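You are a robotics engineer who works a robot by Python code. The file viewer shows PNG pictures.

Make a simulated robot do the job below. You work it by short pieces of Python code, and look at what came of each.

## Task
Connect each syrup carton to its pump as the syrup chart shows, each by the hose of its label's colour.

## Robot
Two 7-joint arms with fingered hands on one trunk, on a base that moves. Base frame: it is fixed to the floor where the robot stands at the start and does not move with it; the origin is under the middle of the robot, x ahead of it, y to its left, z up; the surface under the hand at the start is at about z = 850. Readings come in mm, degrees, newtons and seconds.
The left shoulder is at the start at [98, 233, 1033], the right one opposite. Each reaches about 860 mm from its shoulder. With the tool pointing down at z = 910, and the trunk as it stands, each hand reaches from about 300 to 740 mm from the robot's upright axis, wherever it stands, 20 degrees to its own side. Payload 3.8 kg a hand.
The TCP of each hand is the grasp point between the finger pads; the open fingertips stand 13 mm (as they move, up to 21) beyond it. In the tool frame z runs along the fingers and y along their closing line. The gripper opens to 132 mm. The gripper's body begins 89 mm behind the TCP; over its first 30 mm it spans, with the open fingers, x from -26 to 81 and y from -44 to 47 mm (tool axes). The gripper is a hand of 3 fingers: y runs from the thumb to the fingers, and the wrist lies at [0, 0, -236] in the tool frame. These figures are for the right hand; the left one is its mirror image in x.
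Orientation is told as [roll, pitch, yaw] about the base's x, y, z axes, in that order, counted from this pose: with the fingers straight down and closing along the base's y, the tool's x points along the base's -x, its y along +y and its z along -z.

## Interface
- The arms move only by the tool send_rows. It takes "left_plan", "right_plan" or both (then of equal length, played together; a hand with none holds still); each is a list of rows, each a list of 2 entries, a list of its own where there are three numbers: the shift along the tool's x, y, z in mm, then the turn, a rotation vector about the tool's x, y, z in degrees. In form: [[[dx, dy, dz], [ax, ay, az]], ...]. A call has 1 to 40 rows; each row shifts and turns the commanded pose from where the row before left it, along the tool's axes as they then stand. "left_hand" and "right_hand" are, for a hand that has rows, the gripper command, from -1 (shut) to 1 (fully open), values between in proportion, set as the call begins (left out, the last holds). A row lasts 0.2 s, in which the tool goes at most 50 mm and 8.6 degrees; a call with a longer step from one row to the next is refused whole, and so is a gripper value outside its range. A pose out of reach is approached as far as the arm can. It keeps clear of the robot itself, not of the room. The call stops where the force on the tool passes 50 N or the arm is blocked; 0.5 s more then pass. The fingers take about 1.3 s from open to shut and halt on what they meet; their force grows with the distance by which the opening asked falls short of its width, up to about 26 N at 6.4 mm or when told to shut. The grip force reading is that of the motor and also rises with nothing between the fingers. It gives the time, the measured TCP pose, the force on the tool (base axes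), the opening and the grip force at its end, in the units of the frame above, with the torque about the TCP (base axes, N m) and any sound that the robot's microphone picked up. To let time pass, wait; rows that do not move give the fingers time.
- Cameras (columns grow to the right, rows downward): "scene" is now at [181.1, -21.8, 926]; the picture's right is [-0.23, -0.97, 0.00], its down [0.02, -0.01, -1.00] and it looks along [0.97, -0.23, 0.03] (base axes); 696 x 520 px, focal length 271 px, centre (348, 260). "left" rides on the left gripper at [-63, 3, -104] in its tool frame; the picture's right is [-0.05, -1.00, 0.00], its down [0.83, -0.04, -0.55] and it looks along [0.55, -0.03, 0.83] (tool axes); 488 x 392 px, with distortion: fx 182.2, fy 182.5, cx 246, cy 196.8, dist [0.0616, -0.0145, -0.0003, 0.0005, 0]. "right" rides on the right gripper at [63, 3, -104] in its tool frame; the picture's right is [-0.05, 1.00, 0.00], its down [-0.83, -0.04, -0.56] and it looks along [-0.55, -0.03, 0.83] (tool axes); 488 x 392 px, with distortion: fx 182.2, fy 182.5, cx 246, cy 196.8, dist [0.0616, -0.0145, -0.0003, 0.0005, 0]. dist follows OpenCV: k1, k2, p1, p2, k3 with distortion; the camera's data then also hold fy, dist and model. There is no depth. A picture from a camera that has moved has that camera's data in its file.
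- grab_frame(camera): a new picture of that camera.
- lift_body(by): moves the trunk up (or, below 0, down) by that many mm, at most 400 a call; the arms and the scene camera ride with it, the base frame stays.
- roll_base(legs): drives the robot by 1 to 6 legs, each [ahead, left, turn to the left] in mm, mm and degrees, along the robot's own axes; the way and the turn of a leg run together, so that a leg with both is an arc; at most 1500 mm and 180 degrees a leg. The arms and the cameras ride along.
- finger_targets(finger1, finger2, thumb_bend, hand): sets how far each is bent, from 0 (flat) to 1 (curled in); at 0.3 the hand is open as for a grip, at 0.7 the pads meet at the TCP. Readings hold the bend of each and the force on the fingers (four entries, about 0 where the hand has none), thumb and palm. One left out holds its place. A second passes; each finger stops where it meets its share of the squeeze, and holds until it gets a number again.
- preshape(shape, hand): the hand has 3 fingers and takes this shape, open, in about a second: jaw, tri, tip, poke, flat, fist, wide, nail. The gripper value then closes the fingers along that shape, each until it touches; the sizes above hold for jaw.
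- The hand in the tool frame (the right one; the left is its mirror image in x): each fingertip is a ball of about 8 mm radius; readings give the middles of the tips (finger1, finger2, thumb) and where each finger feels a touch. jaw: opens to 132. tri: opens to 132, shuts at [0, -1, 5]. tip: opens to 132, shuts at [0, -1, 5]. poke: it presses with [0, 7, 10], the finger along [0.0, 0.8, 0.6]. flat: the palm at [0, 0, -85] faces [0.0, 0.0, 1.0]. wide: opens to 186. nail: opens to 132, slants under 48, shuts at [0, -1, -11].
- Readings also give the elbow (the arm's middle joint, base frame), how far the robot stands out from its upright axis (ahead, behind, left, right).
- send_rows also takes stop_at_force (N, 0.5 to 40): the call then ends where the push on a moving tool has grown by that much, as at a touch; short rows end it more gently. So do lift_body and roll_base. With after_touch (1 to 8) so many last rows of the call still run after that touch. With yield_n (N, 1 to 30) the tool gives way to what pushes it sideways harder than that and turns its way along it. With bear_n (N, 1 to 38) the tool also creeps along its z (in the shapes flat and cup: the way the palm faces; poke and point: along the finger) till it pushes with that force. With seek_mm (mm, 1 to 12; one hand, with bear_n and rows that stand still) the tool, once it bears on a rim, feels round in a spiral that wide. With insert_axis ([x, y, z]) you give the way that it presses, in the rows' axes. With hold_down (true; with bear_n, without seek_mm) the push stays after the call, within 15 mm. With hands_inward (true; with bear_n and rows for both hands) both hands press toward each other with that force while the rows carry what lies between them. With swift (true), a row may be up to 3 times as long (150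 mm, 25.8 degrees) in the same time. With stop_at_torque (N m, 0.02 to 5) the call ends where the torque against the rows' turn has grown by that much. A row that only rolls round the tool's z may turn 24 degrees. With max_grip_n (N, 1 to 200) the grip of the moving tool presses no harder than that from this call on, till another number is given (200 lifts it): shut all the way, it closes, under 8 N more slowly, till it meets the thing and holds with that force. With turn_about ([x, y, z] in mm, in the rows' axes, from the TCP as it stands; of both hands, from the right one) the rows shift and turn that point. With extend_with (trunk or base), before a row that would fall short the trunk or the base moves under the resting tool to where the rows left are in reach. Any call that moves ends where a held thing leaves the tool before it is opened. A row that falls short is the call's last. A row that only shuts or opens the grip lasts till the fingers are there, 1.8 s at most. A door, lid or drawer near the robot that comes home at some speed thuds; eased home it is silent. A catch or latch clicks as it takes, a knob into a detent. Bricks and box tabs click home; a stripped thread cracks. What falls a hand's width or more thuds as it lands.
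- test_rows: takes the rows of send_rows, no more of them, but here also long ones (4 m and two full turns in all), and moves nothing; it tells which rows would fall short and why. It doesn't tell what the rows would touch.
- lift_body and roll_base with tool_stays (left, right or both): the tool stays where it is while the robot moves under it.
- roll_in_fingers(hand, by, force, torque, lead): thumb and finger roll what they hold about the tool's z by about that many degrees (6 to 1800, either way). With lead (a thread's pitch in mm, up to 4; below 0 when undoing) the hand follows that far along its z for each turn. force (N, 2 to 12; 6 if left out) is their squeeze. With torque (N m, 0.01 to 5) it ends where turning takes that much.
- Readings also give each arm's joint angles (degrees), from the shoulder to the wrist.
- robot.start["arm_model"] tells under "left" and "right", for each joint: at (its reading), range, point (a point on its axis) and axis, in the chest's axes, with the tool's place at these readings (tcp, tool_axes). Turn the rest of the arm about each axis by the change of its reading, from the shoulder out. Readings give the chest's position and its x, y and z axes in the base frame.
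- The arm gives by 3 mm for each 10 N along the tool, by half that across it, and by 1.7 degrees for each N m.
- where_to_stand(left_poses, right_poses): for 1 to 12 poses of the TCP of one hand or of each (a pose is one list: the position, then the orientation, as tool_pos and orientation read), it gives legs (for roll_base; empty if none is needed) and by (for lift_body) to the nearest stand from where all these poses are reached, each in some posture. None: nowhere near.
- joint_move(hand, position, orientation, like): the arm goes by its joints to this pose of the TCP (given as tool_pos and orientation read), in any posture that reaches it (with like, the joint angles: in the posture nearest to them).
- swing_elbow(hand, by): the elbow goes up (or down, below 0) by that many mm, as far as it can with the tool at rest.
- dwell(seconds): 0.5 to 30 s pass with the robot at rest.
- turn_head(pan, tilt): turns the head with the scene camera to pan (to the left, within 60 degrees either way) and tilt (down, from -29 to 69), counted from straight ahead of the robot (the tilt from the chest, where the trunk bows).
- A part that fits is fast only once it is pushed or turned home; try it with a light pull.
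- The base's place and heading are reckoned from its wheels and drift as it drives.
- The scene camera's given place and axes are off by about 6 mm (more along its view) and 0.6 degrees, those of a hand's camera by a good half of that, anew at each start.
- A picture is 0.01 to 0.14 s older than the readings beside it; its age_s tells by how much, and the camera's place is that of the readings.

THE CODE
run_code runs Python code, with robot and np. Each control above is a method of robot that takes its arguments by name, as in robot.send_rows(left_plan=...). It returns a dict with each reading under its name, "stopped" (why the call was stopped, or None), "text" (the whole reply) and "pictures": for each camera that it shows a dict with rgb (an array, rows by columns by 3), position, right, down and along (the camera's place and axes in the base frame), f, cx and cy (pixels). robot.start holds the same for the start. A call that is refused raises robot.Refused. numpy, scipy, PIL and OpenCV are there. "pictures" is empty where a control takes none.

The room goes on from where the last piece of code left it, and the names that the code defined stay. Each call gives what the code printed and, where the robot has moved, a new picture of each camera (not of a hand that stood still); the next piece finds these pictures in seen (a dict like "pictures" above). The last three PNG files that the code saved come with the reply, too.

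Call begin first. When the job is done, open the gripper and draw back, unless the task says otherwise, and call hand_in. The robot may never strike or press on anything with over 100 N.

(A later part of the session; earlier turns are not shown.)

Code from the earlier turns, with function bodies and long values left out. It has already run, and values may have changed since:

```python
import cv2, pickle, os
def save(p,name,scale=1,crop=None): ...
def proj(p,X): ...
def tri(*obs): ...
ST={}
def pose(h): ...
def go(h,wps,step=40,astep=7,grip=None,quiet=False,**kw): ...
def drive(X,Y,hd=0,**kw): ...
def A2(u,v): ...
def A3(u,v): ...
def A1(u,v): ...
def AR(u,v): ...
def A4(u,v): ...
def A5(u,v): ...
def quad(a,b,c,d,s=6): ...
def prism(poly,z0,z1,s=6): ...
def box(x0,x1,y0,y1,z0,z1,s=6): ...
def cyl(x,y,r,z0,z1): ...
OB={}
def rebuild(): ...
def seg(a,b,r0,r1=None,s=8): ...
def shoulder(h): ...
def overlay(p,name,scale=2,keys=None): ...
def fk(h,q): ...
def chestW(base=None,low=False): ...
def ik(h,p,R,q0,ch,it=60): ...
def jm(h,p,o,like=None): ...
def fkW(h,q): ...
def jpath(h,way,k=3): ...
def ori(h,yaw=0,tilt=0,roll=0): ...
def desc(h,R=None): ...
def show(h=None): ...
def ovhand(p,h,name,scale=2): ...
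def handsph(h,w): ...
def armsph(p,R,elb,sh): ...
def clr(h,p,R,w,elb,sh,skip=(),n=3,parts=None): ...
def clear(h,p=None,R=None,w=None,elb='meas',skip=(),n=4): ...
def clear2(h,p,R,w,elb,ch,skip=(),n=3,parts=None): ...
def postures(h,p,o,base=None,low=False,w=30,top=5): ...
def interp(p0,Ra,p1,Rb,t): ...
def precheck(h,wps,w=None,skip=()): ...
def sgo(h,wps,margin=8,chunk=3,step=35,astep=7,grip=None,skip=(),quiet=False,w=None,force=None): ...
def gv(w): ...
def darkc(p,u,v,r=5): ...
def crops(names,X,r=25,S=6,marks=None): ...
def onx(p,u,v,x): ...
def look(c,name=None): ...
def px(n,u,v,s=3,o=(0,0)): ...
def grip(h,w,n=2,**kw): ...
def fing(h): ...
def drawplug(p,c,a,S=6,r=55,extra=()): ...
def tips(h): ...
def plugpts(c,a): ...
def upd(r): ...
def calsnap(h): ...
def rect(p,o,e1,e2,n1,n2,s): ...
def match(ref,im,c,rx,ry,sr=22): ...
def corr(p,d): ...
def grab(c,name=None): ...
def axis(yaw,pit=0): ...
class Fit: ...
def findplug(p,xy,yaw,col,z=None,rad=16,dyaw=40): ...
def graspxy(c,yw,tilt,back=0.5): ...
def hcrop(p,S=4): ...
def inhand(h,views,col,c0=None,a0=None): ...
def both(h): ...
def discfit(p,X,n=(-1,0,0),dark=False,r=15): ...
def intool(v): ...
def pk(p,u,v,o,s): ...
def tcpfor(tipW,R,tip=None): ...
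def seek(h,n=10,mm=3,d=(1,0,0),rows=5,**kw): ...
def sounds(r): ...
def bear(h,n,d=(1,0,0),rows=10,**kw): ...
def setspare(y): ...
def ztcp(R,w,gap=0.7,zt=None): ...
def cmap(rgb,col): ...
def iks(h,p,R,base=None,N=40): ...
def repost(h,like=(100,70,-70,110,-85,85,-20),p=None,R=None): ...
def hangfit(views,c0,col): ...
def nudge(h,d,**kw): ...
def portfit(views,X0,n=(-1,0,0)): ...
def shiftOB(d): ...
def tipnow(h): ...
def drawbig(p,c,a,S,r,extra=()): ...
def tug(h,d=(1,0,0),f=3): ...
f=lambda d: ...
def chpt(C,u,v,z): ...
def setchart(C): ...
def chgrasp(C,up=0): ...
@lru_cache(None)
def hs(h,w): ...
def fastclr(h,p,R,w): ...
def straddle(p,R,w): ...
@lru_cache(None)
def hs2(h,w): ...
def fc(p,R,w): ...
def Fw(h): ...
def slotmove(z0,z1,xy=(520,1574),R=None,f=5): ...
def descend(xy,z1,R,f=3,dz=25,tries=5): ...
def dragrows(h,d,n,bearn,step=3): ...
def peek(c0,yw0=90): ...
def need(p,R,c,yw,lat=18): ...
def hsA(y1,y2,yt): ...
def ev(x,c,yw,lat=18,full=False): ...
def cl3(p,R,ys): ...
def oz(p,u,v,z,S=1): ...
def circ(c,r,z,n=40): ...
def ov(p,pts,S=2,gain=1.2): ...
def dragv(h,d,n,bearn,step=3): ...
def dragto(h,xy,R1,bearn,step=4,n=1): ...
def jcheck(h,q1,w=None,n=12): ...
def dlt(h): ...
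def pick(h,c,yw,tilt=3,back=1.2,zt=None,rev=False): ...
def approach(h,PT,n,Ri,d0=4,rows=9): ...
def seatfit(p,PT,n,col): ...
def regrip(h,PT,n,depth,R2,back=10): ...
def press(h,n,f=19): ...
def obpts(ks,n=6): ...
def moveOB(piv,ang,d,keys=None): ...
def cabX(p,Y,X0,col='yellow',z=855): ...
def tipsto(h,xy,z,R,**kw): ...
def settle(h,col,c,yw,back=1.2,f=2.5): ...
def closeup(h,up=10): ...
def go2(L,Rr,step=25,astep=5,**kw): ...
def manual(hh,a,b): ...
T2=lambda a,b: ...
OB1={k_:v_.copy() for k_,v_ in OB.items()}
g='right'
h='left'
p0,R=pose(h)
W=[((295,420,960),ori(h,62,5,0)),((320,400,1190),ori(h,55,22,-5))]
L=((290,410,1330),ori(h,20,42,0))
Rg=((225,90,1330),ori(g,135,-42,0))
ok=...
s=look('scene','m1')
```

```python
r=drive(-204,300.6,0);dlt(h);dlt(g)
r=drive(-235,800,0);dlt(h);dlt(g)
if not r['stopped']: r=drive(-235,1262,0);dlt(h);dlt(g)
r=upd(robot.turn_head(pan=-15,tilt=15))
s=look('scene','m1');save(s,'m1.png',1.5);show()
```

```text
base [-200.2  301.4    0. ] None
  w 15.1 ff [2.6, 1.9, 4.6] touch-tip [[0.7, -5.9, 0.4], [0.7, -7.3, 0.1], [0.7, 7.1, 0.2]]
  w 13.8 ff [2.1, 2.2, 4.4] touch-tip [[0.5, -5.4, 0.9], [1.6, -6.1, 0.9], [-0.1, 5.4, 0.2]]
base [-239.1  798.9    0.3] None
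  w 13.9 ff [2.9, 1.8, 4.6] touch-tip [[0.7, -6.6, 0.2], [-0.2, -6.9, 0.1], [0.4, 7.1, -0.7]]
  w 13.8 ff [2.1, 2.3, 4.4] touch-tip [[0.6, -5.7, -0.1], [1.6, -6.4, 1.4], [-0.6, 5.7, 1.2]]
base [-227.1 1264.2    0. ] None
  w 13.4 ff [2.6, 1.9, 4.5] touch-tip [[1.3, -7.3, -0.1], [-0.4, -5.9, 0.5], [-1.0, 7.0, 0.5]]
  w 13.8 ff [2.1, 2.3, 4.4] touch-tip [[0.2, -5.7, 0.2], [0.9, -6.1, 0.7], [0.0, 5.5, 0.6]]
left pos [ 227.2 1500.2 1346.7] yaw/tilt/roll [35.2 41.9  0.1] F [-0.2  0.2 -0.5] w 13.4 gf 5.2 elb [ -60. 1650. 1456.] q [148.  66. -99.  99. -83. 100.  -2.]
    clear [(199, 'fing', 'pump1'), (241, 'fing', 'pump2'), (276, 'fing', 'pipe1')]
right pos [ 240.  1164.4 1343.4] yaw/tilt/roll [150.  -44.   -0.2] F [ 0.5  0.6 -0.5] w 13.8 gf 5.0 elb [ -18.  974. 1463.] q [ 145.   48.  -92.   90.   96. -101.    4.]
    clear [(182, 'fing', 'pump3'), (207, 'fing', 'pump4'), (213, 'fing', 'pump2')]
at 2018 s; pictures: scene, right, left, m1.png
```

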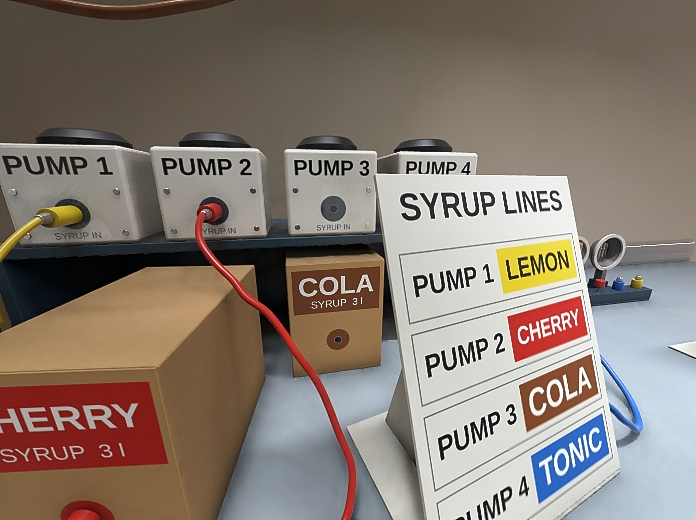

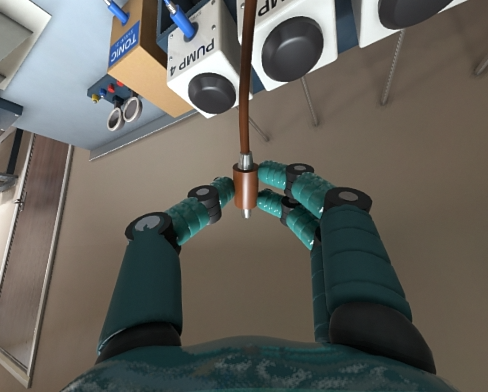

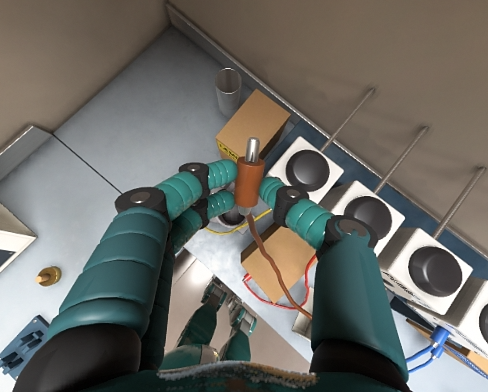

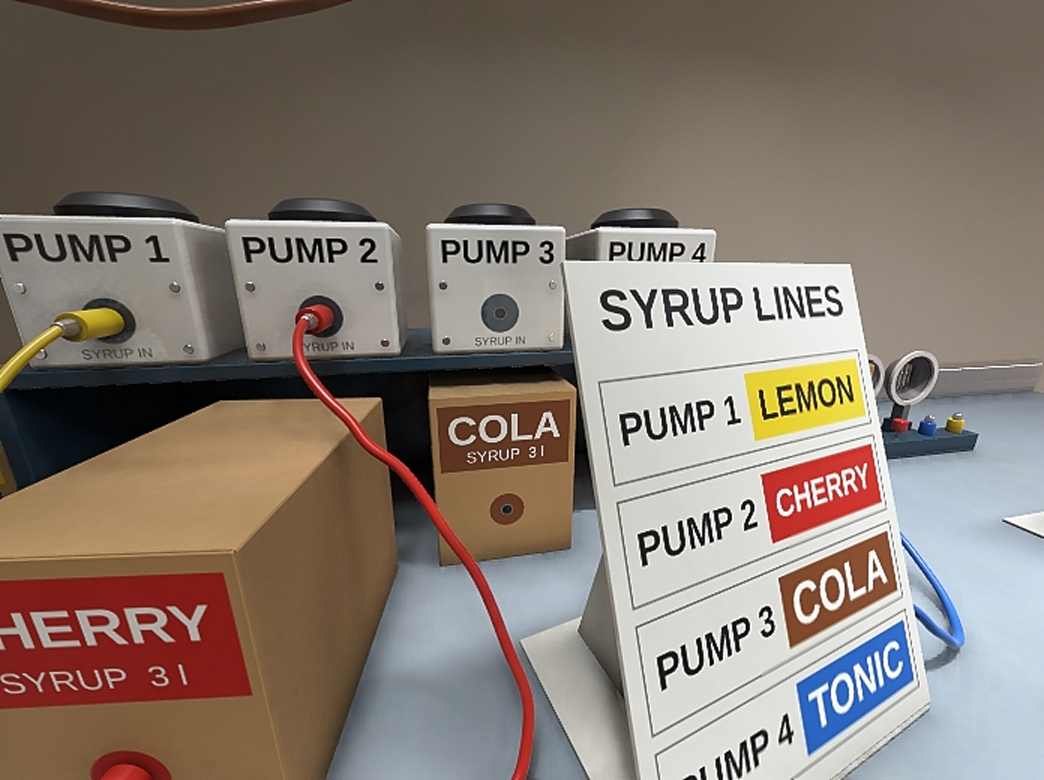

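```python
OBw={k:v.copy() for k,v in OB.items()}
for k in OB1: OB[k]=OB1[k].copy()
rebuild()
for nm,X in (('p3',(293,1183.6,1065.2)),('cola',(265,1186,900.8))):
    Y,uv,im=discfit(s,X);print(nm,Y,uv,proj(s,np.array(X)))
print(oz(s,507,509,900.8,1.5),s['position'])
save(ov(s,obpts(['chart','cola','cherry','pump3','pump2','shelf'],9),2),'m1.png')
pr_=grab('right');save(ov(pr_,obpts(['pump3','pump4','pump2','tonic'],9),2),'m2.png')
```

```text
p3 [ 293.  1183.7 1065.7] [332.9 208.4] [[333.  208.8]]
cola [ 265.  1185.8  907. ] [337.6 339.1] [[337.5 343.5]]
[ 274.6 1183.6  900.8] [ -28.6 1245.6 1093.6]
at 2018 s; pictures: m1.png, m2.png
```

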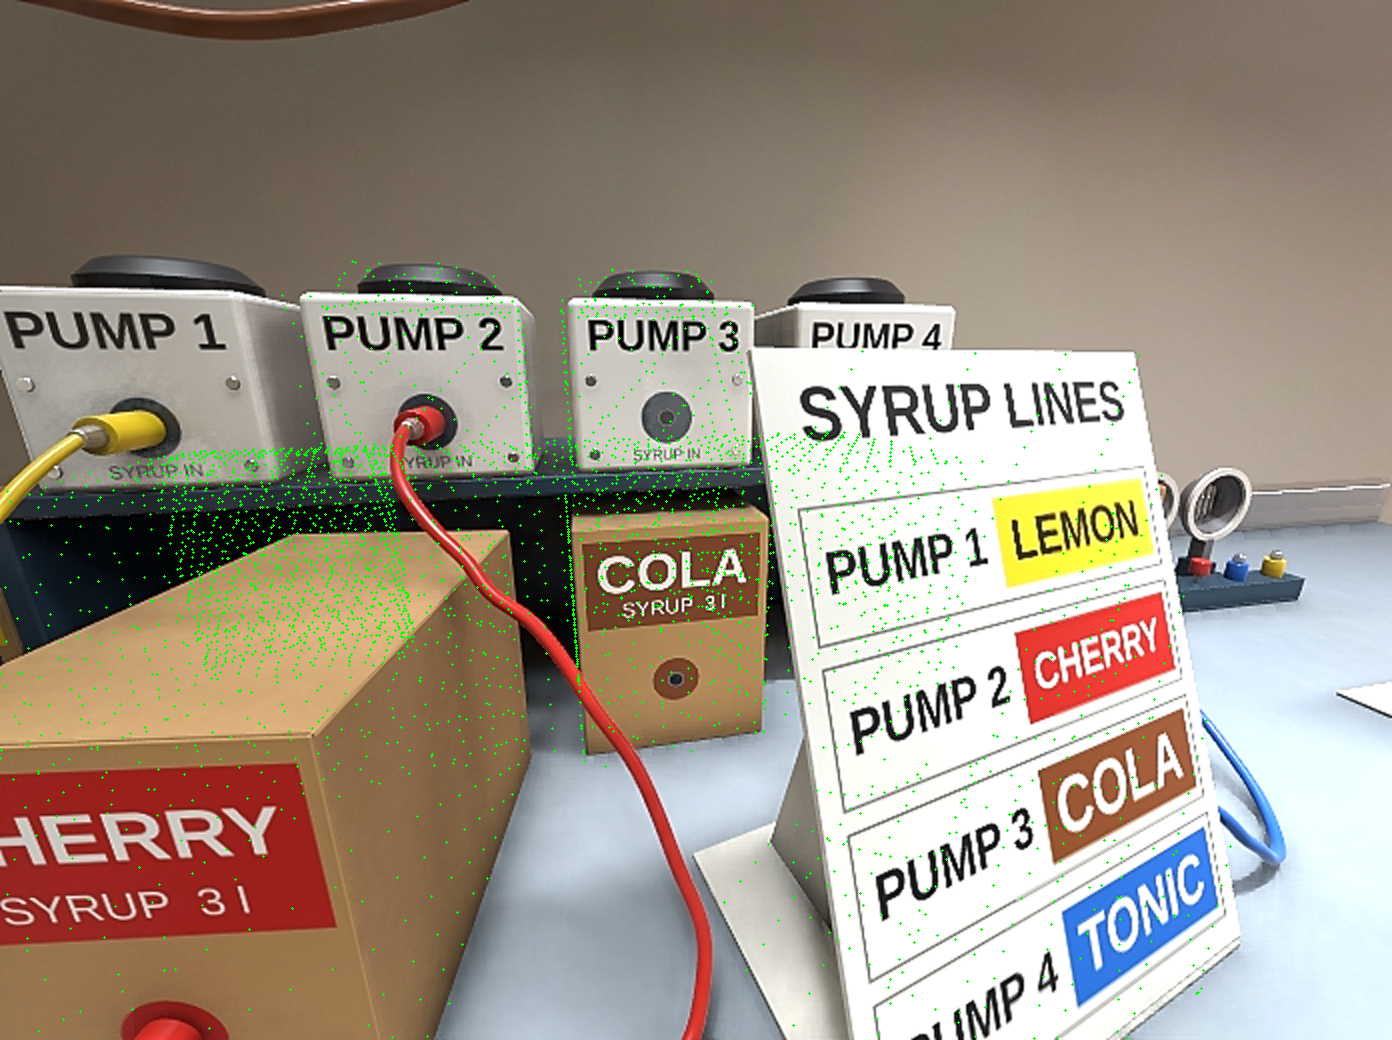

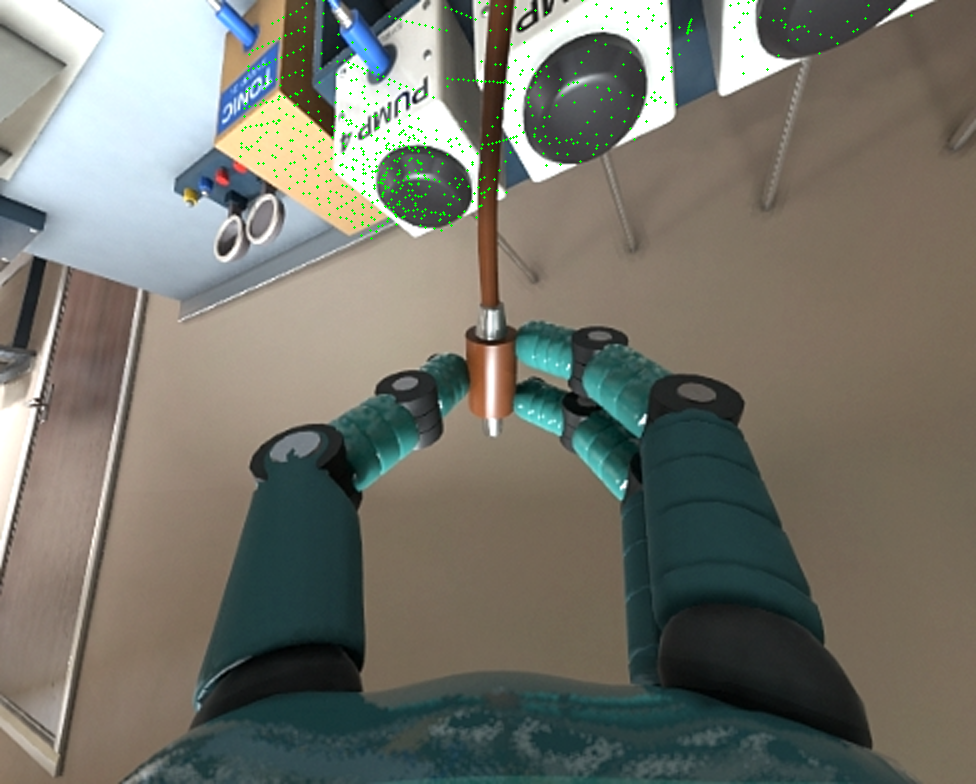

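```python
moveOB((0,0),0,(9.5,-2))
qR=np.array(ST['right_joint angles']);qL=np.array(ST['left_joint angles'])
for b in [(-190,1275,0),(-190,1275,8),(-190,1230,0),(-190,1230,8),(-210,1200,0)]:
    ch=chestW(b);print(b);q=qR
    for P_,t in (((200,1215,1250),-25),((215,1215,1130),-5),((215,1205,1000),-3),((220,1186,908),-3),((258,1184,907),-3),((258,1184,907),-10)):
        R_=ori(g,177.3,t,0);q,e,ok=ik(g,P_,R_,q,ch);print('  ',P_,t,ok,q.round(),clear2(g,np.array(P_,float),R_,14,e,ch,n=3))
```

```text
(-190, 1275, 0)
   (200, 1215, 1250) -25 True [137.  56. -81. 109. 110. -90.  -6.] [(137, 'fing', 'pump3'), (149, 'fing', 'chart'), (151, 'fing', 'pump2')]
   (215, 1215, 1130) -5 True [123.  52. -86. 103. 115. -85. -12.] [(65, 'fing', 'pump3'), (72, 'fing', 'chart'), (76, 'fing', 'pump2')]
   (215, 1205, 1000) -3 True [112.  50. -93. 110. 103. -73.  -8.] [(7, 'cam', 'chart'), (38, 'fing', 'cola'), (41, 'body', 'chart')]
   (220, 1186, 908) -3 True [ 103.   48. -100.  110.   93.  -65.   -6.] [(17, 'cam', 'chart'), (18, 'cam', 'cola'), (32, 'fing', 'cola')]
   (258, 1184, 907) -3 True [102.  46. -99. 101.  95. -66. -13.] [(-6, 'fing', 'cola'), (0, 'cam', 'shelf'), (1, 'body', 'cola')]
   (258, 1184, 907) -10 True [ 104.   47. -101.  108.   86.  -63.   -4.] [(-4, 'fing', 'cola'), (5, 'cam', 'cola'), (12, 'body', 'cola')]
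(-190, 1275, 8)
   (200, 1215, 1250) -25 True [138.  64. -83. 114. 111. -93.  -1.] [(137, 'fing', 'pump3'), (149, 'fing', 'chart'), (151, 'fing', 'pump2')]
   (215, 1215, 1130) -5 True [123.  61. -88. 111. 116. -85.  -7.] [(65, 'fing', 'pump3'), (72, 'fing', 'chart'), (76, 'fing', 'pump2')]
   (215, 1205, 1000) -3 True [111.  60. -95. 118. 102. -73.  -2.] [(7, 'cam', 'chart'), (38, 'fing', 'cola'), (41, 'body', 'chart')]
   (220, 1186, 908) -3 True [ 102.   58. -101.  118.   90.  -64.   -0.] [(17, 'cam', 'chart'), (18, 'cam', 'cola'), (32, 'fing', 'cola')]
   (258, 1184, 907) -3 True [ 101.   57. -101.  110.   93.  -65.   -8.] [(-6, 'fing', 'cola'), (0, 'cam', 'shelf'), (1, 'body', 'cola')]
   (258, 1184, 907) -10 True [ 103.   57. -103.  116.   83.  -63.    2.] [(-4, 'fing', 'cola'), (5, 'cam', 'cola'), (12, 'body', 'cola')]
(-190, 1230, 0)
   (200, 1215, 1250) -25 True [138.  49. -81. 103. 110. -90.  -3.] [(137, 'fing', 'pump3'), (149, 'fing', 'chart'), (151, 'fing', 'pump2')]
   (215, 1215, 1130) -5 True [123.  44. -85.  98. 115. -86.  -9.] [(65, 'fing', 'pump3'), (72, 'fing', 'chart'), (76, 'fing', 'pump2')]
   (215, 1205, 1000) -3 True [113.  42. -92. 105. 104. -74.  -5.] [(7, 'cam', 'chart'), (38, 'fing', 'cola'), (41, 'body', 'chart')]
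   (220, 1186, 908) -3 True [104.  41. -99. 106.  94. -66.  -3.] [(17, 'cam', 'chart'), (18, 'cam', 'cola'), (32, 'fing', 'cola')]
   (258, 1184, 907) -3 True [103.  39. -98.  97.  96. -67. -11.] [(-6, 'fing', 'cola'), (0, 'cam', 'shelf'), (1, 'body', 'cola')]
   (258, 1184, 907) -10 True [ 105.   40. -101.  103.   88.  -63.   -2.] [(-4, 'fing', 'cola'), (5, 'cam', 'cola'), (12, 'body', 'cola')]
(-190, 1230, 8)
   (200, 1215, 1250) -25 True [138.  56. -82. 109. 111. -93.   2.] [(137, 'fing', 'pump3'), (149, 'fing', 'chart'), (151, 'fing', 'pump2')]
   (215, 1215, 1130) -5 True [123.  54. -86. 106. 115. -86.  -4.] [(65, 'fing', 'pump3'), (72, 'fing', 'chart'), (76, 'fing', 'pump2')]
   (215, 1205, 1000) -3 True [112.  52. -94. 113. 103. -73.   1.] [(7, 'cam', 'chart'), (38, 'fing', 'cola'), (41, 'body', 'chart')]
   (220, 1186, 908) -3 True [ 103.   50. -100.  113.   92.  -65.    3.] [(17, 'cam', 'chart'), (18, 'cam', 'cola'), (32, 'fing', 'cola')]
   (258, 1184, 907) -3 True [ 102.   49. -100.  105.   94.  -66.   -5.] [(-6, 'fing', 'cola'), (0, 'cam', 'shelf'), (1, 'body', 'cola')]
   (258, 1184, 907) -10 True [ 104.   49. -102.  111.   85.  -64.    5.] [(-4, 'fing', 'cola'), (5, 'cam', 'cola'), (12, 'body', 'cola')]
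(-210, 1200, 0)
   (200, 1215, 1250) -25 True [137.  43. -82.  96. 108. -90.  -5.] [(137, 'fing', 'pump3'), (149, 'fing', 'chart'), (151, 'fing', 'pump2')]
   (215, 1215, 1130) -5 True [123.  38. -85.  90. 114. -87. -11.] [(65, 'fing', 'pump3'), (72, 'fing', 'chart'), (76, 'fing', 'pump2')]
   (215, 1205, 1000) -3 True [112.  36. -92.  97. 105. -75.  -7.] [(7, 'cam', 'chart'), (38, 'fing', 'cola'), (41, 'body', 'chart')]
   (220, 1186, 908) -3 True [105.  35. -98.  97.  96. -67.  -6.] [(17, 'cam', 'chart'), (18, 'cam', 'cola'), (32, 'fing', 'cola')]
   (258, 1184, 907) -3 True [103.  33. -97.  88.  98. -68. -14.] [(-6, 'fing', 'cola'), (0, 'cam', 'shelf'), (1, 'body', 'cola')]
   (258, 1184, 907) -10 True [ 106.   34. -100.   95.   90.  -64.   -5.] [(-4, 'fing', 'cola'), (5, 'cam', 'cola'), (12, 'body', 'cola')]
at 2018 s; pictures: none, as the robot has not moved
```

```python
r=drive(-195,1262,0)
L=((215,1440,1320),ori(h,45,38,0));Rg=((215,1170,1265),ori(g,100,-20,-20))
print(precheck(h,[L]),precheck(g,[Rg]))
ok=go2(L,Rg,step=15,astep=4)
r=upd(robot.turn_head(pan=-18,tilt=-25))
V=both(g)
s,pr_=V[0][0],V[1][0]
p0,R=pose(g);c=p0+R@np.array([-1,0,6.]);a=-R[:,0]
save(np.hstack([drawplug(s,c,a,8,35),drawplug(pr_,c,a,7,40)]),'m2.png');dlt(g);dlt(h)
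```

```text
base [-196.4 1262.3   -0.1] None
([((184, 'fing', 'pump1'), [150.0, 57.0, -99.0, 100.0, -74.0, 105.0, 17.0])], 0) ([((130, 'fing', 'pump3'), [143.0, 50.0, -93.0, 98.0, 111.0, -98.0, 65.0])], 0)
go2 None [6.  5.9] span 276 []
  w 13.6 ff [1.8, 2.5, 4.2] touch-tip [[-0.1, -5.7, 0.6], [1.4, -6.4, 1.2], [-0.7, 6.6, 1.8]]
  w 13.0 ff [2.3, 2.0, 4.3] touch-tip [[-0.1, -5.9, 0.3], [-0.6, -6.2, 0.8], [0.3, 6.6, 1.0]]
at 2025 s; pictures: scene, right, left, m2.png
```

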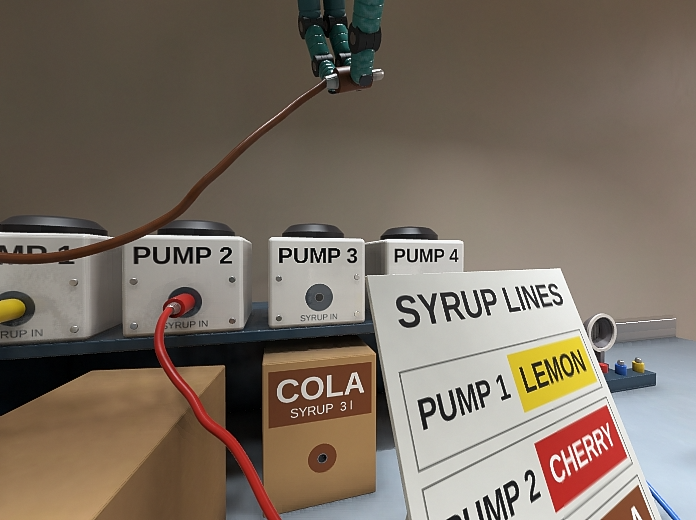

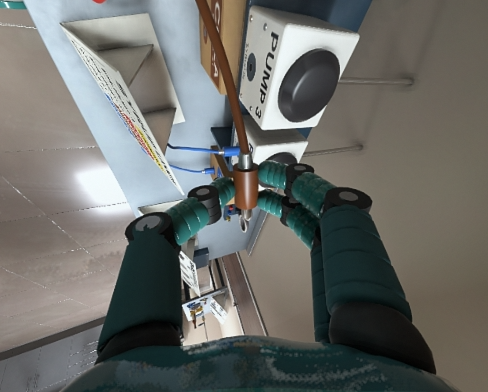

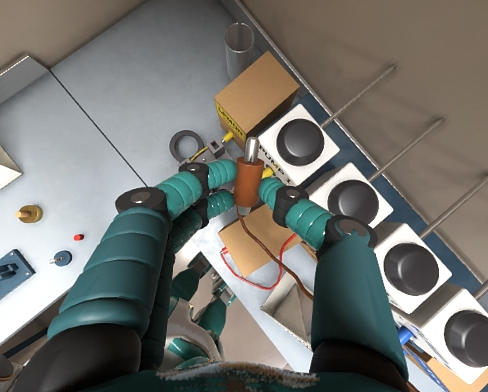

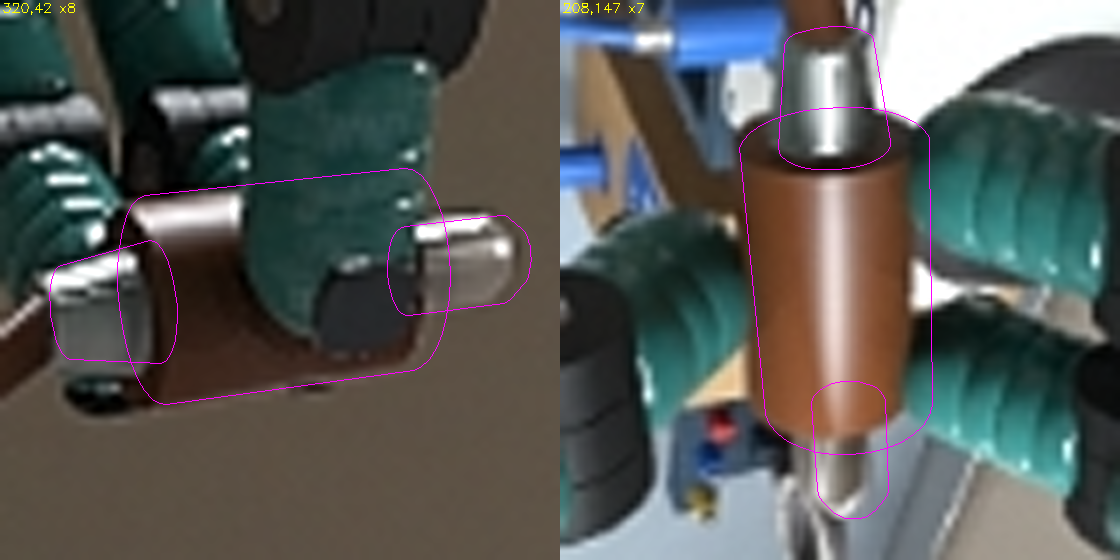

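```python
out,a_=manual(g,(s,(320,42),8,[(518,255),(400,270),(135,304)]),(pr_,(208,147),7,[(278,508),(273,398),(268,143)]))
X3,im=portfit([s,pr_],(302,1182,1065.2));save(cv2.resize(im,None,fx=2,fy=2),'m1.png')
print(discfit(s,(274.5,1184,900.8))[0])
```

```text
[-29.8  -1.5   5.6] [0.6, 0.6]
[-14.8  -1.4   5.8] [0.4, 0.4]
[15.3 -0.2  5.6] [0.9, 0.9]
len 30.2 yaw in tool -2.4 pitch 0.4 tip [-28.8  -2.    5.9]
port [ 296.  1181.2 1066. ] [1.5, 1.5]
[ 274.5 1183.3  901. ]
at 2025 s; pictures: m1.png
```

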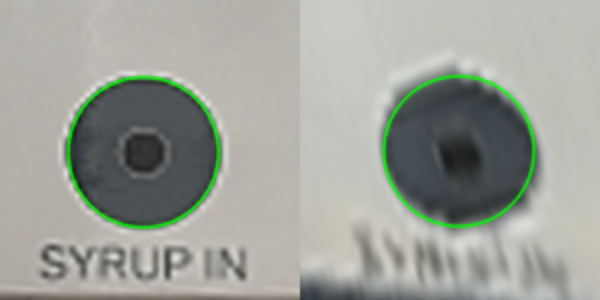

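```python
TIPA=np.array([-29.3,-1.8,5.7]);TIP=TIPA
moveOB((0,0),0,(-4,0))
r=upd(robot.turn_head(pan=-15,tilt=12))
Rs=[((215,1220,1200),ori(g,165,-18,0)),((225,1222,1090),ori(g,179.7,-4,0)),((228,1222,980),ori(g,179.7,-1,0)),((226,1205,930),ori(g,179.7,-1,0)),((226,1187,908),ori(g,179.7,-1,0))]
Ls=[((175,1460,1300),ori(h,40,36,0)),((150,1450,1270),ori(h,40,34,0)),((140,1420,1220),ori(h,40,30,0)),((135,1405,1195),ori(h,40,30,0)),((135,1395,1180),ori(h,40,30,0))]
for x in precheck(g,Rs)[0]: print(x)
for x in precheck(h,Ls)[0]: print(x)
print([np.linalg.norm(np.array(a[0])-b[0]).round() for a,b in zip(Rs,Ls)])
ok=go2(Ls[0],Rs[0],step=14,astep=4);dlt(g);dlt(h)
```

```text
((88, 'fing', 'pump3'), [133.0, 50.0, -84.0, 102.0, 111.0, -91.0, 4.0])
((52, 'fing', 'pump3'), [119.0, 48.0, -86.0, 100.0, 111.0, -84.0, -14.0])
((16, 'fing', 'cherry'), [109.0, 44.0, -91.0, 102.0, 103.0, -75.0, -13.0])
((16, 'fing', 'cherry'), [105.0, 45.0, -95.0, 104.0, 98.0, -70.0, -12.0])
((6, 'cam', 'cola'), [102.0, 46.0, -96.0, 105.0, 96.0, -68.0, -12.0])
((182, 'fing', 'pump1'), [155.0, 66.0, -98.0, 113.0, -70.0, 104.0, 18.0])
((185, 'fing', 'pump1'), [155.0, 67.0, -97.0, 119.0, -66.0, 101.0, 24.0])
((170, 'fing', 'pump1'), [151.0, 63.0, -97.0, 123.0, -65.0, 95.0, 32.0])
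((164, 'fing', 'pump1'), [150.0, 59.0, -98.0, 126.0, -65.0, 92.0, 36.0])
((159, 'fing', 'cherry'), [149.0, 57.0, -98.0, 126.0, -66.0, 90.0, 39.0])
[np.float64(263.0), np.float64(300.0), np.float64(323.0), np.float64(344.0), np.float64(354.0)]
go2 None [6.1 5.9] span 264 []
  w 13.6 ff [1.8, 2.3, 4.2] touch-tip [[0.7, -6.0, 0.4], [1.7, -6.4, 1.0], [-0.2, 7.0, 1.3]]
  w 13.6 ff [2.8, 1.6, 4.2] touch-tip [[0.4, -6.6, 0.9], [-1.0, -7.3, 0.0], [-1.1, 7.1, 0.2]]
at 2031 s; pictures: scene, right, left
```

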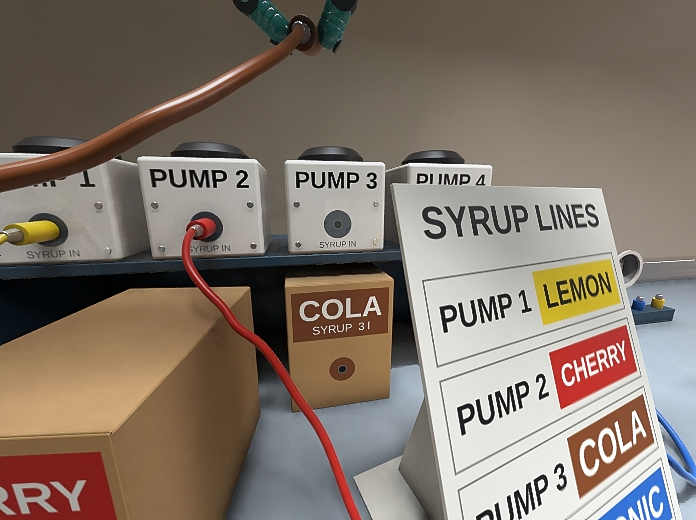

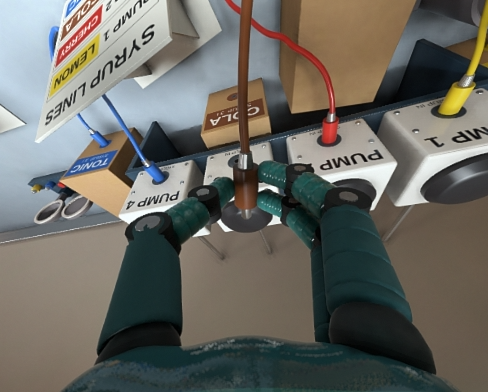

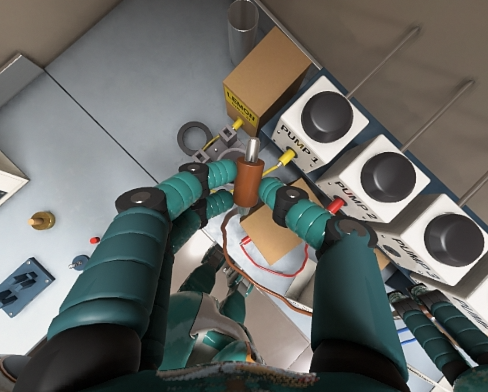

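```python
V=both(g);s,pr_=V[0][0],V[1][0]
save(ov(pr_,obpts(['chart','cola','cherry','pump3','shelf'],9),2),'m2.png');save(pr_,'m1.png',2)
print('chart TL',tri((s,391,184),(pr_,166,2)))
print('chart TR',tri((s,602,188),(pr_,37,142)))
print('cola top L',tri((s,286,279),(pr_,272,131)),'R',tri((s,391,277),(pr_,201,143)))
print('cherry rear R',tri((s,250,287),(pr_,290,113)))
X3,im=portfit([s,pr_],(296,1181,1066))
```

```text
chart TL (array([ 126.4, 1192. , 1098.7]), [0.4, 0.4])
chart TR (array([ 175.2,  988. , 1100.2]), [0.6, 0.6])
cola top L (array([ 306.5, 1240.1, 1003.6]), [0.6, 0.6]) R (array([ 290.4, 1116.3, 1002.4]), [3.3, 3.3])
cherry rear R (array([ 284.8, 1274.7, 1004.1]), [2.5, 2.5])
port [ 297.5 1179.9 1065.8] [2.7, 2.7]
at 2032 s; pictures: scene, m2.png, m1.png
```

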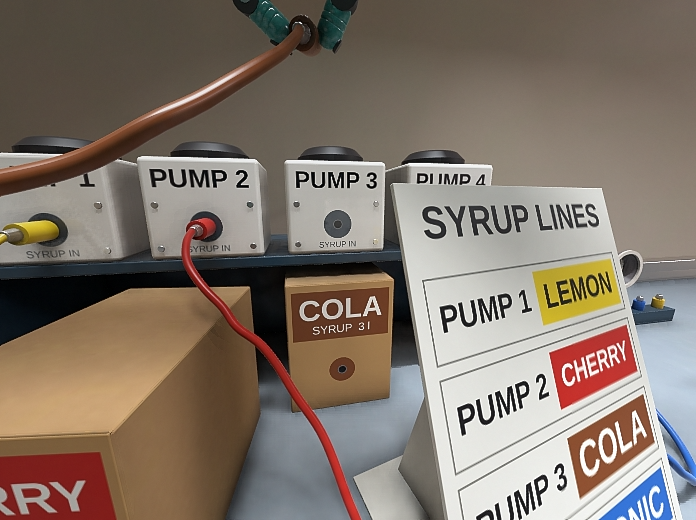

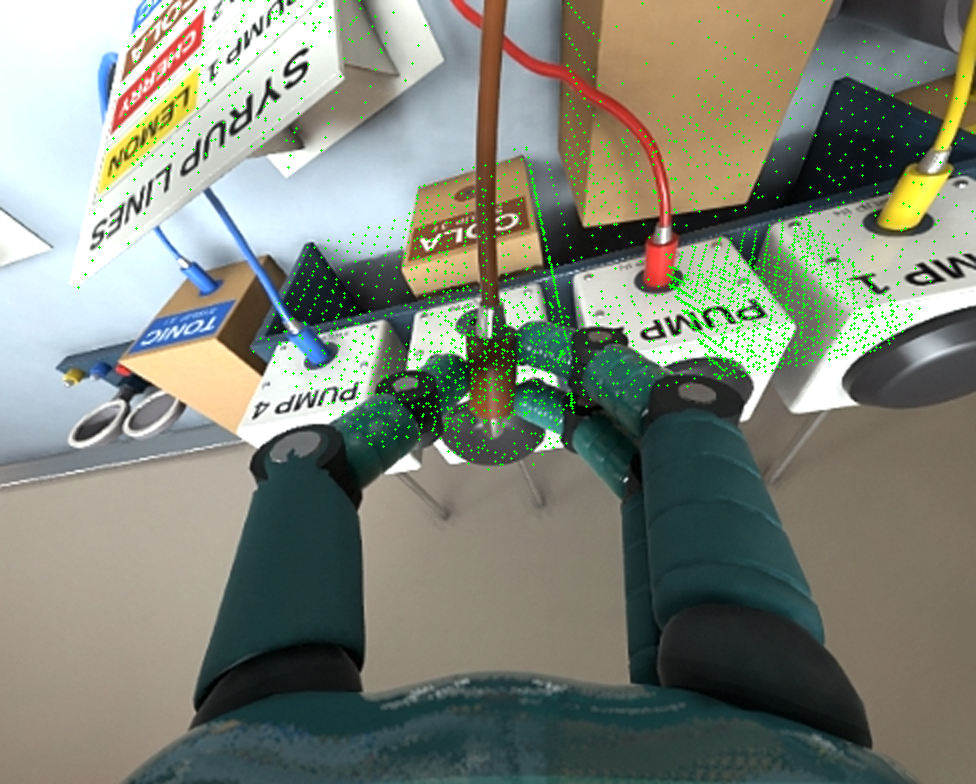

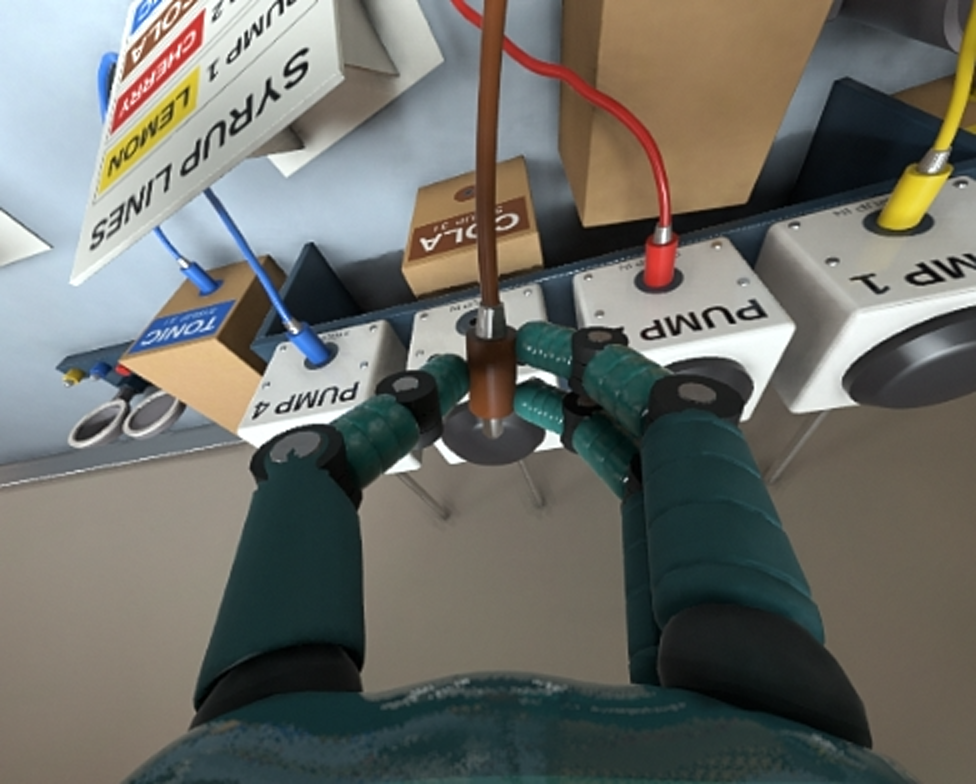

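```python
print('chart TL',tri((s,391,184),(pr_,171.5,39)))
print('cola top L',tri((s,286,279),(pr_,270,116)),'R',tri((s,391,277),(pr_,201,132)))
print('cola bot L',tri((s,291,411),(pr_,261,78)),'R',tri((s,388,398),(pr_,209,94)))
print('cola port',tri((s,342,369),(pr_,233,96.5)))
print('cherry rear R',tri((s,250,287),(pr_,292,113)))
print('chart foot',tri((s,354,473),(pr_,221,31)))
c=OB['chart']; i=np.argmax(c[:,2]*1000+c[:,1]); print('model TL',c[i])
print('cherry',OB['cherry'].min(0),OB['cherry'].max(0),'cola',OB['cola'].min(0),OB['cola'].max(0))
```

```text
chart TL (array([ 143.6, 1184.4, 1099.8]), [0.8, 0.8])
cola top L (array([ 274.5, 1241.4, 1012.9]), [0.4, 0.4]) R (array([ 267. , 1128.3, 1009.4]), [1.5, 1.5])
cola bot L (array([ 279.5, 1240.4,  852.6]), [2.7, 2.7]) R (array([ 274.5, 1122.7,  850. ]), [2.2, 2.2])
cola port (array([ 275.8, 1180.5,  899.8]), [2.6, 2.6])
cherry rear R (array([ 286.3, 1276.3, 1003.6]), [1.1, 1.1])
chart foot (array([ 188.8, 1190.5,  855.7]), [1.8, 1.8])
model TL [ 136.5 1186.3 1099. ]
cherry [ 114.9 1280.7  852. ] [ 307.4 1423.7 1003. ] cola [ 270.5 1124.   852. ] [ 448.5 1243.  1003. ]
at 2032 s; pictures: none, as the robot has not moved
```

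```python
moveOB((0,0),0,(5,-2))
moveOB((0,0),0,(0,-2),['cherry']);moveOB((0,0),0,(2,0),['chart'])
Rs=[((232,1218,1100),ori(g,179.7,-3,0)),((232,1214,990),ori(g,179.7,-1,0)),((230,1200,935),ori(g,179.7,-1,0)),((229,1184,908),ori(g,179.7,-1,0))]
Ls=[((185,1480,1280),ori(h,45,34,0)),((170,1455,1230),ori(h,45,30,0)),((160,1425,1205),ori(h,45,30,0)),((155,1405,1190),ori(h,45,30,0))]
for x in precheck(g,Rs)[0]: print(x)
for x in precheck(h,Ls)[0]: print(x)
print([np.linalg.norm(np.array(a[0])-b[0]).round() for a,b in zip(Rs,Ls)])
ok=go2(Ls[0],Rs[0],step=12,astep=3);dlt(g);dlt(h);show(g)
```

```text
((50, 'fing', 'pump3'), [118.0, 48.0, -85.0, 98.0, 112.0, -86.0, -16.0])
((17, 'cam', 'chart'), [109.0, 45.0, -91.0, 101.0, 104.0, -76.0, -14.0])
((15, 'cam', 'chart'), [104.0, 45.0, -94.0, 103.0, 98.0, -71.0, -13.0])
((7, 'cam', 'cola'), [102.0, 46.0, -96.0, 104.0, 95.0, -69.0, -13.0])
((170, 'fing', 'pump1'), [152.0, 68.0, -99.0, 113.0, -71.0, 104.0, 20.0])
((150, 'fing', 'pump1'), [149.0, 66.0, -99.0, 119.0, -68.0, 98.0, 28.0])
((149, 'fing', 'pump1'), [148.0, 61.0, -99.0, 121.0, -67.0, 95.0, 35.0])
((148, 'fing', 'pump1'), [147.0, 57.0, -99.0, 122.0, -67.0, 93.0, 39.0])
[np.float64(321.0), np.float64(346.0), np.float64(358.0), np.float64(366.0)]
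go2 None [1.3 1.1] span 320 []
  w 13.6 ff [2.2, 2.1, 4.2] touch-tip [[-0.4, -5.9, 0.0], [1.4, -6.3, 1.5], [-0.3, 6.9, 1.8]]
  w 13.6 ff [2.7, 1.6, 4.2] touch-tip [[0.4, -5.8, 0.0], [-1.0, -7.5, 0.1], [-1.3, 6.8, 0.7]]
right pos [ 232.1 1218.  1101.1] yaw/tilt/roll [179.8  -2.7  -0.2] F [-0.  -0.4 -1.3] w 13.6 gf 4.6 elb [ 109.  940. 1342.] q [118.  48. -85.  97. 113. -86. -17.]
    clear [(50, 'fing', 'pump3'), (59, 'fing', 'pump2'), (72, 'cam', 'pump3')]
at 2034 s; pictures: scene, right, left
```

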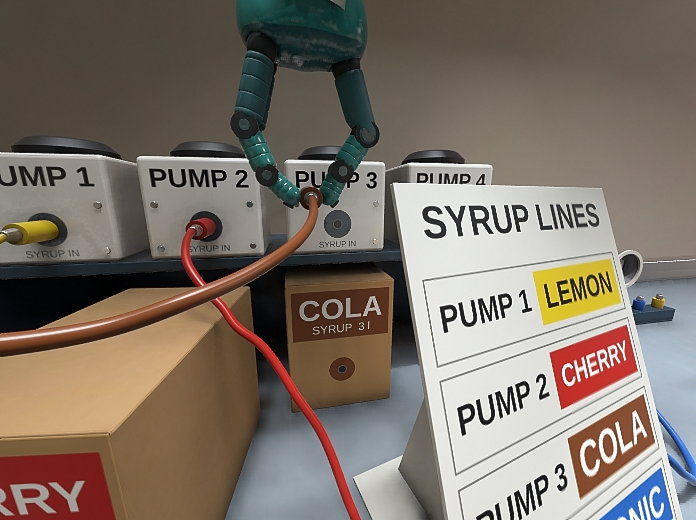

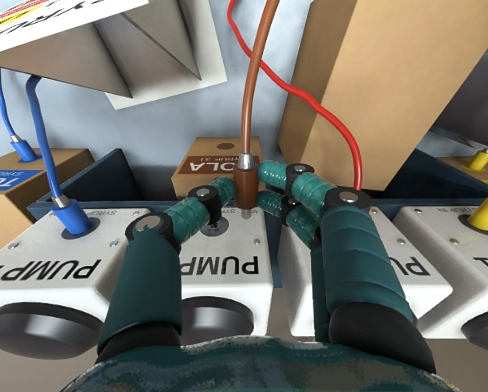

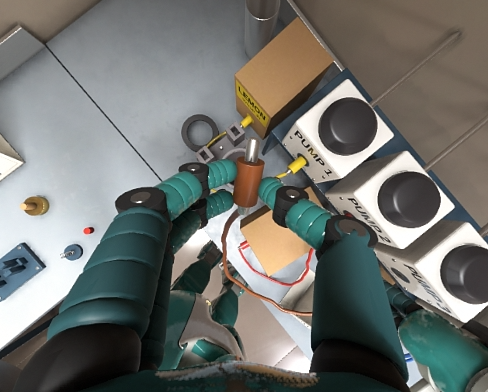

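```python
ok=go2(Ls[1],Rs[1],step=5,astep=2,stop_at_force=4);dlt(g);dlt(h);show(g)
V=both(g);s,pr_=V[0][0],V[1][0]
XC,im=portfit([s,pr_],(274,1182,900.5));save(cv2.resize(im,None,fx=2,fy=2),'m2.png');save(pr_,'m1.png',2)
```

```text
go2 None [1.  0.4] span 345 []
  w 12.4 ff [1.8, 2.6, 4.3] touch-tip [[0.5, -6.1, 1.1], [0.4, -5.0, -0.1], [1.0, 7.8, 1.6]]
  w 13.6 ff [2.7, 1.5, 4.2] touch-tip [[0.3, -5.3, 0.4], [-1.8, -6.9, 0.4], [-0.6, 6.3, 0.2]]
right pos [ 231.9 1214.4  989.9] yaw/tilt/roll [179.7  -1.5   0.2] F [ 0.6  0.4 -0.9] w 12.4 gf 5.2 elb [ 131.  939. 1287.] q [109.  45. -90. 101. 103. -76. -13.]
    clear [(17, 'cam', 'chart'), (23, 'fing', 'cola'), (24, 'fing', 'cherry')]
port [ 275.4 1182.9  900.5] [0.4, 0.4]
at 2040 s; pictures: scene, right, left, m2.png, m1.png
```

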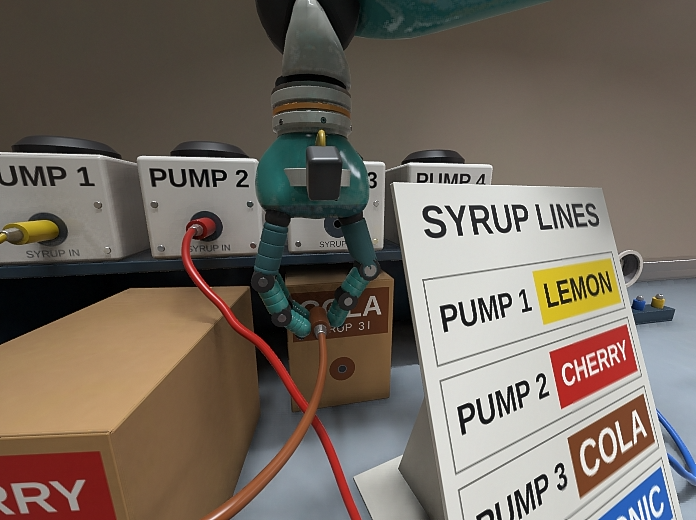

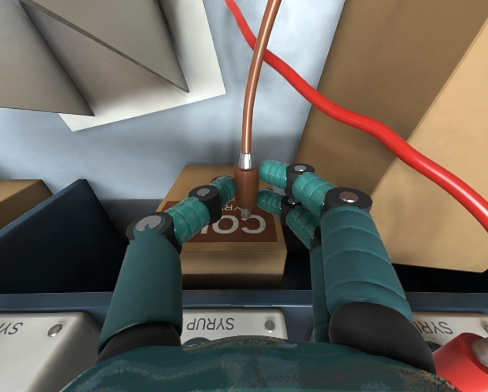

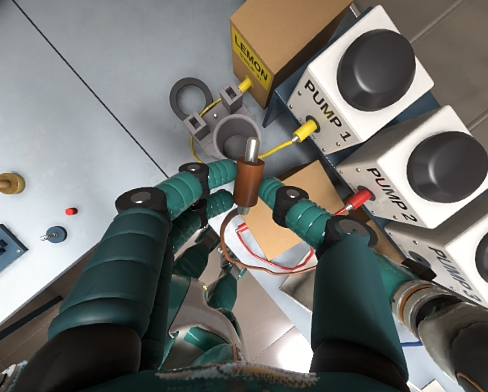

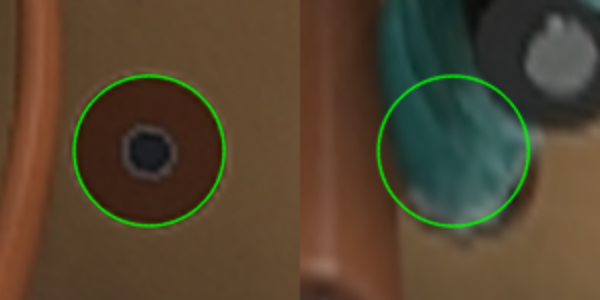

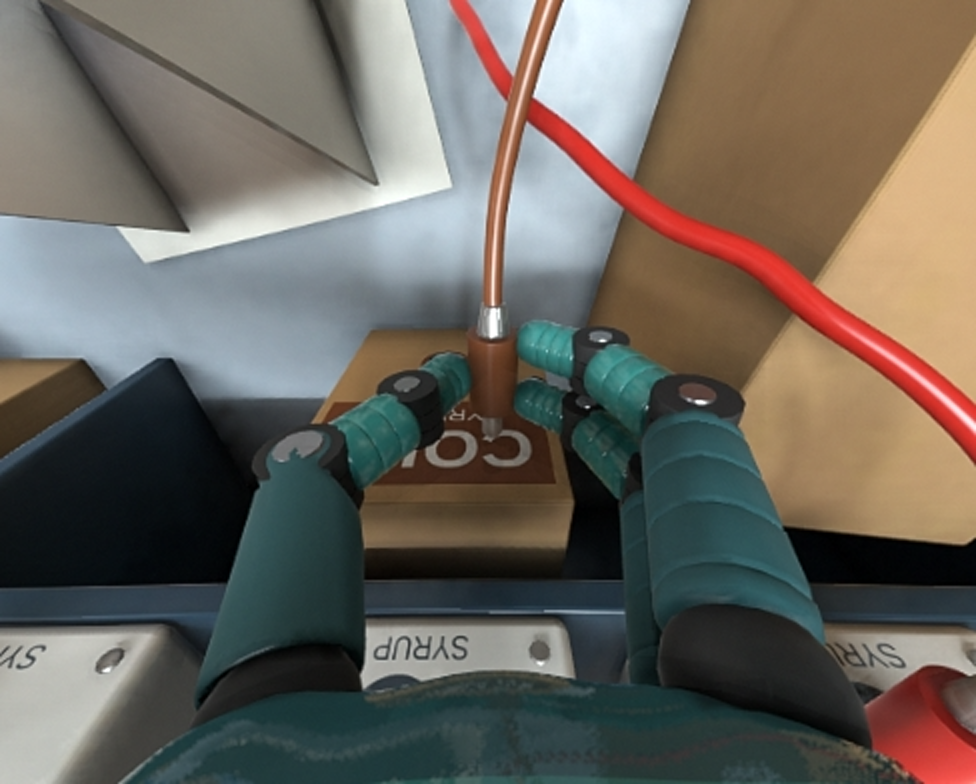

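```python
ok=go2(Ls[2],((229,1199,925),Rs[2][1]),step=5,astep=2,stop_at_force=4);dlt(g);dlt(h);show(g)
V=both(g);s,pr_=V[0][0],V[1][0]
save(pr_,'m1.png',3,(140,120,340,290));save(s,'m2.png',4,(270,290,410,430))
```

```text
go2 None [1.9 2.7] span 366 []
  w 12.4 ff [1.9, 2.6, 4.3] touch-tip [[0.0, -6.5, 0.5], [1.1, -4.9, 0.8], [0.2, 6.9, 0.7]]
  w 13.6 ff [2.7, 1.6, 4.2] touch-tip [[0.8, -5.8, 0.3], [-0.8, -6.6, 0.1], [-1.1, 6.5, 1.2]]
right pos [ 230.7 1196.9  924.7] yaw/tilt/roll [179.7  -0.4   0. ] F [ 0.8 -0.3  0.1] w 12.4 gf 5.2 elb [ 133.  931. 1255.] q [103.  45. -94. 103.  98. -71. -13.]
    clear [(20, 'cam', 'cola'), (21, 'fing', 'cola'), (24, 'cam', 'chart')]
at 2044 s; pictures: scene, right, left, m1.png, m2.png
```

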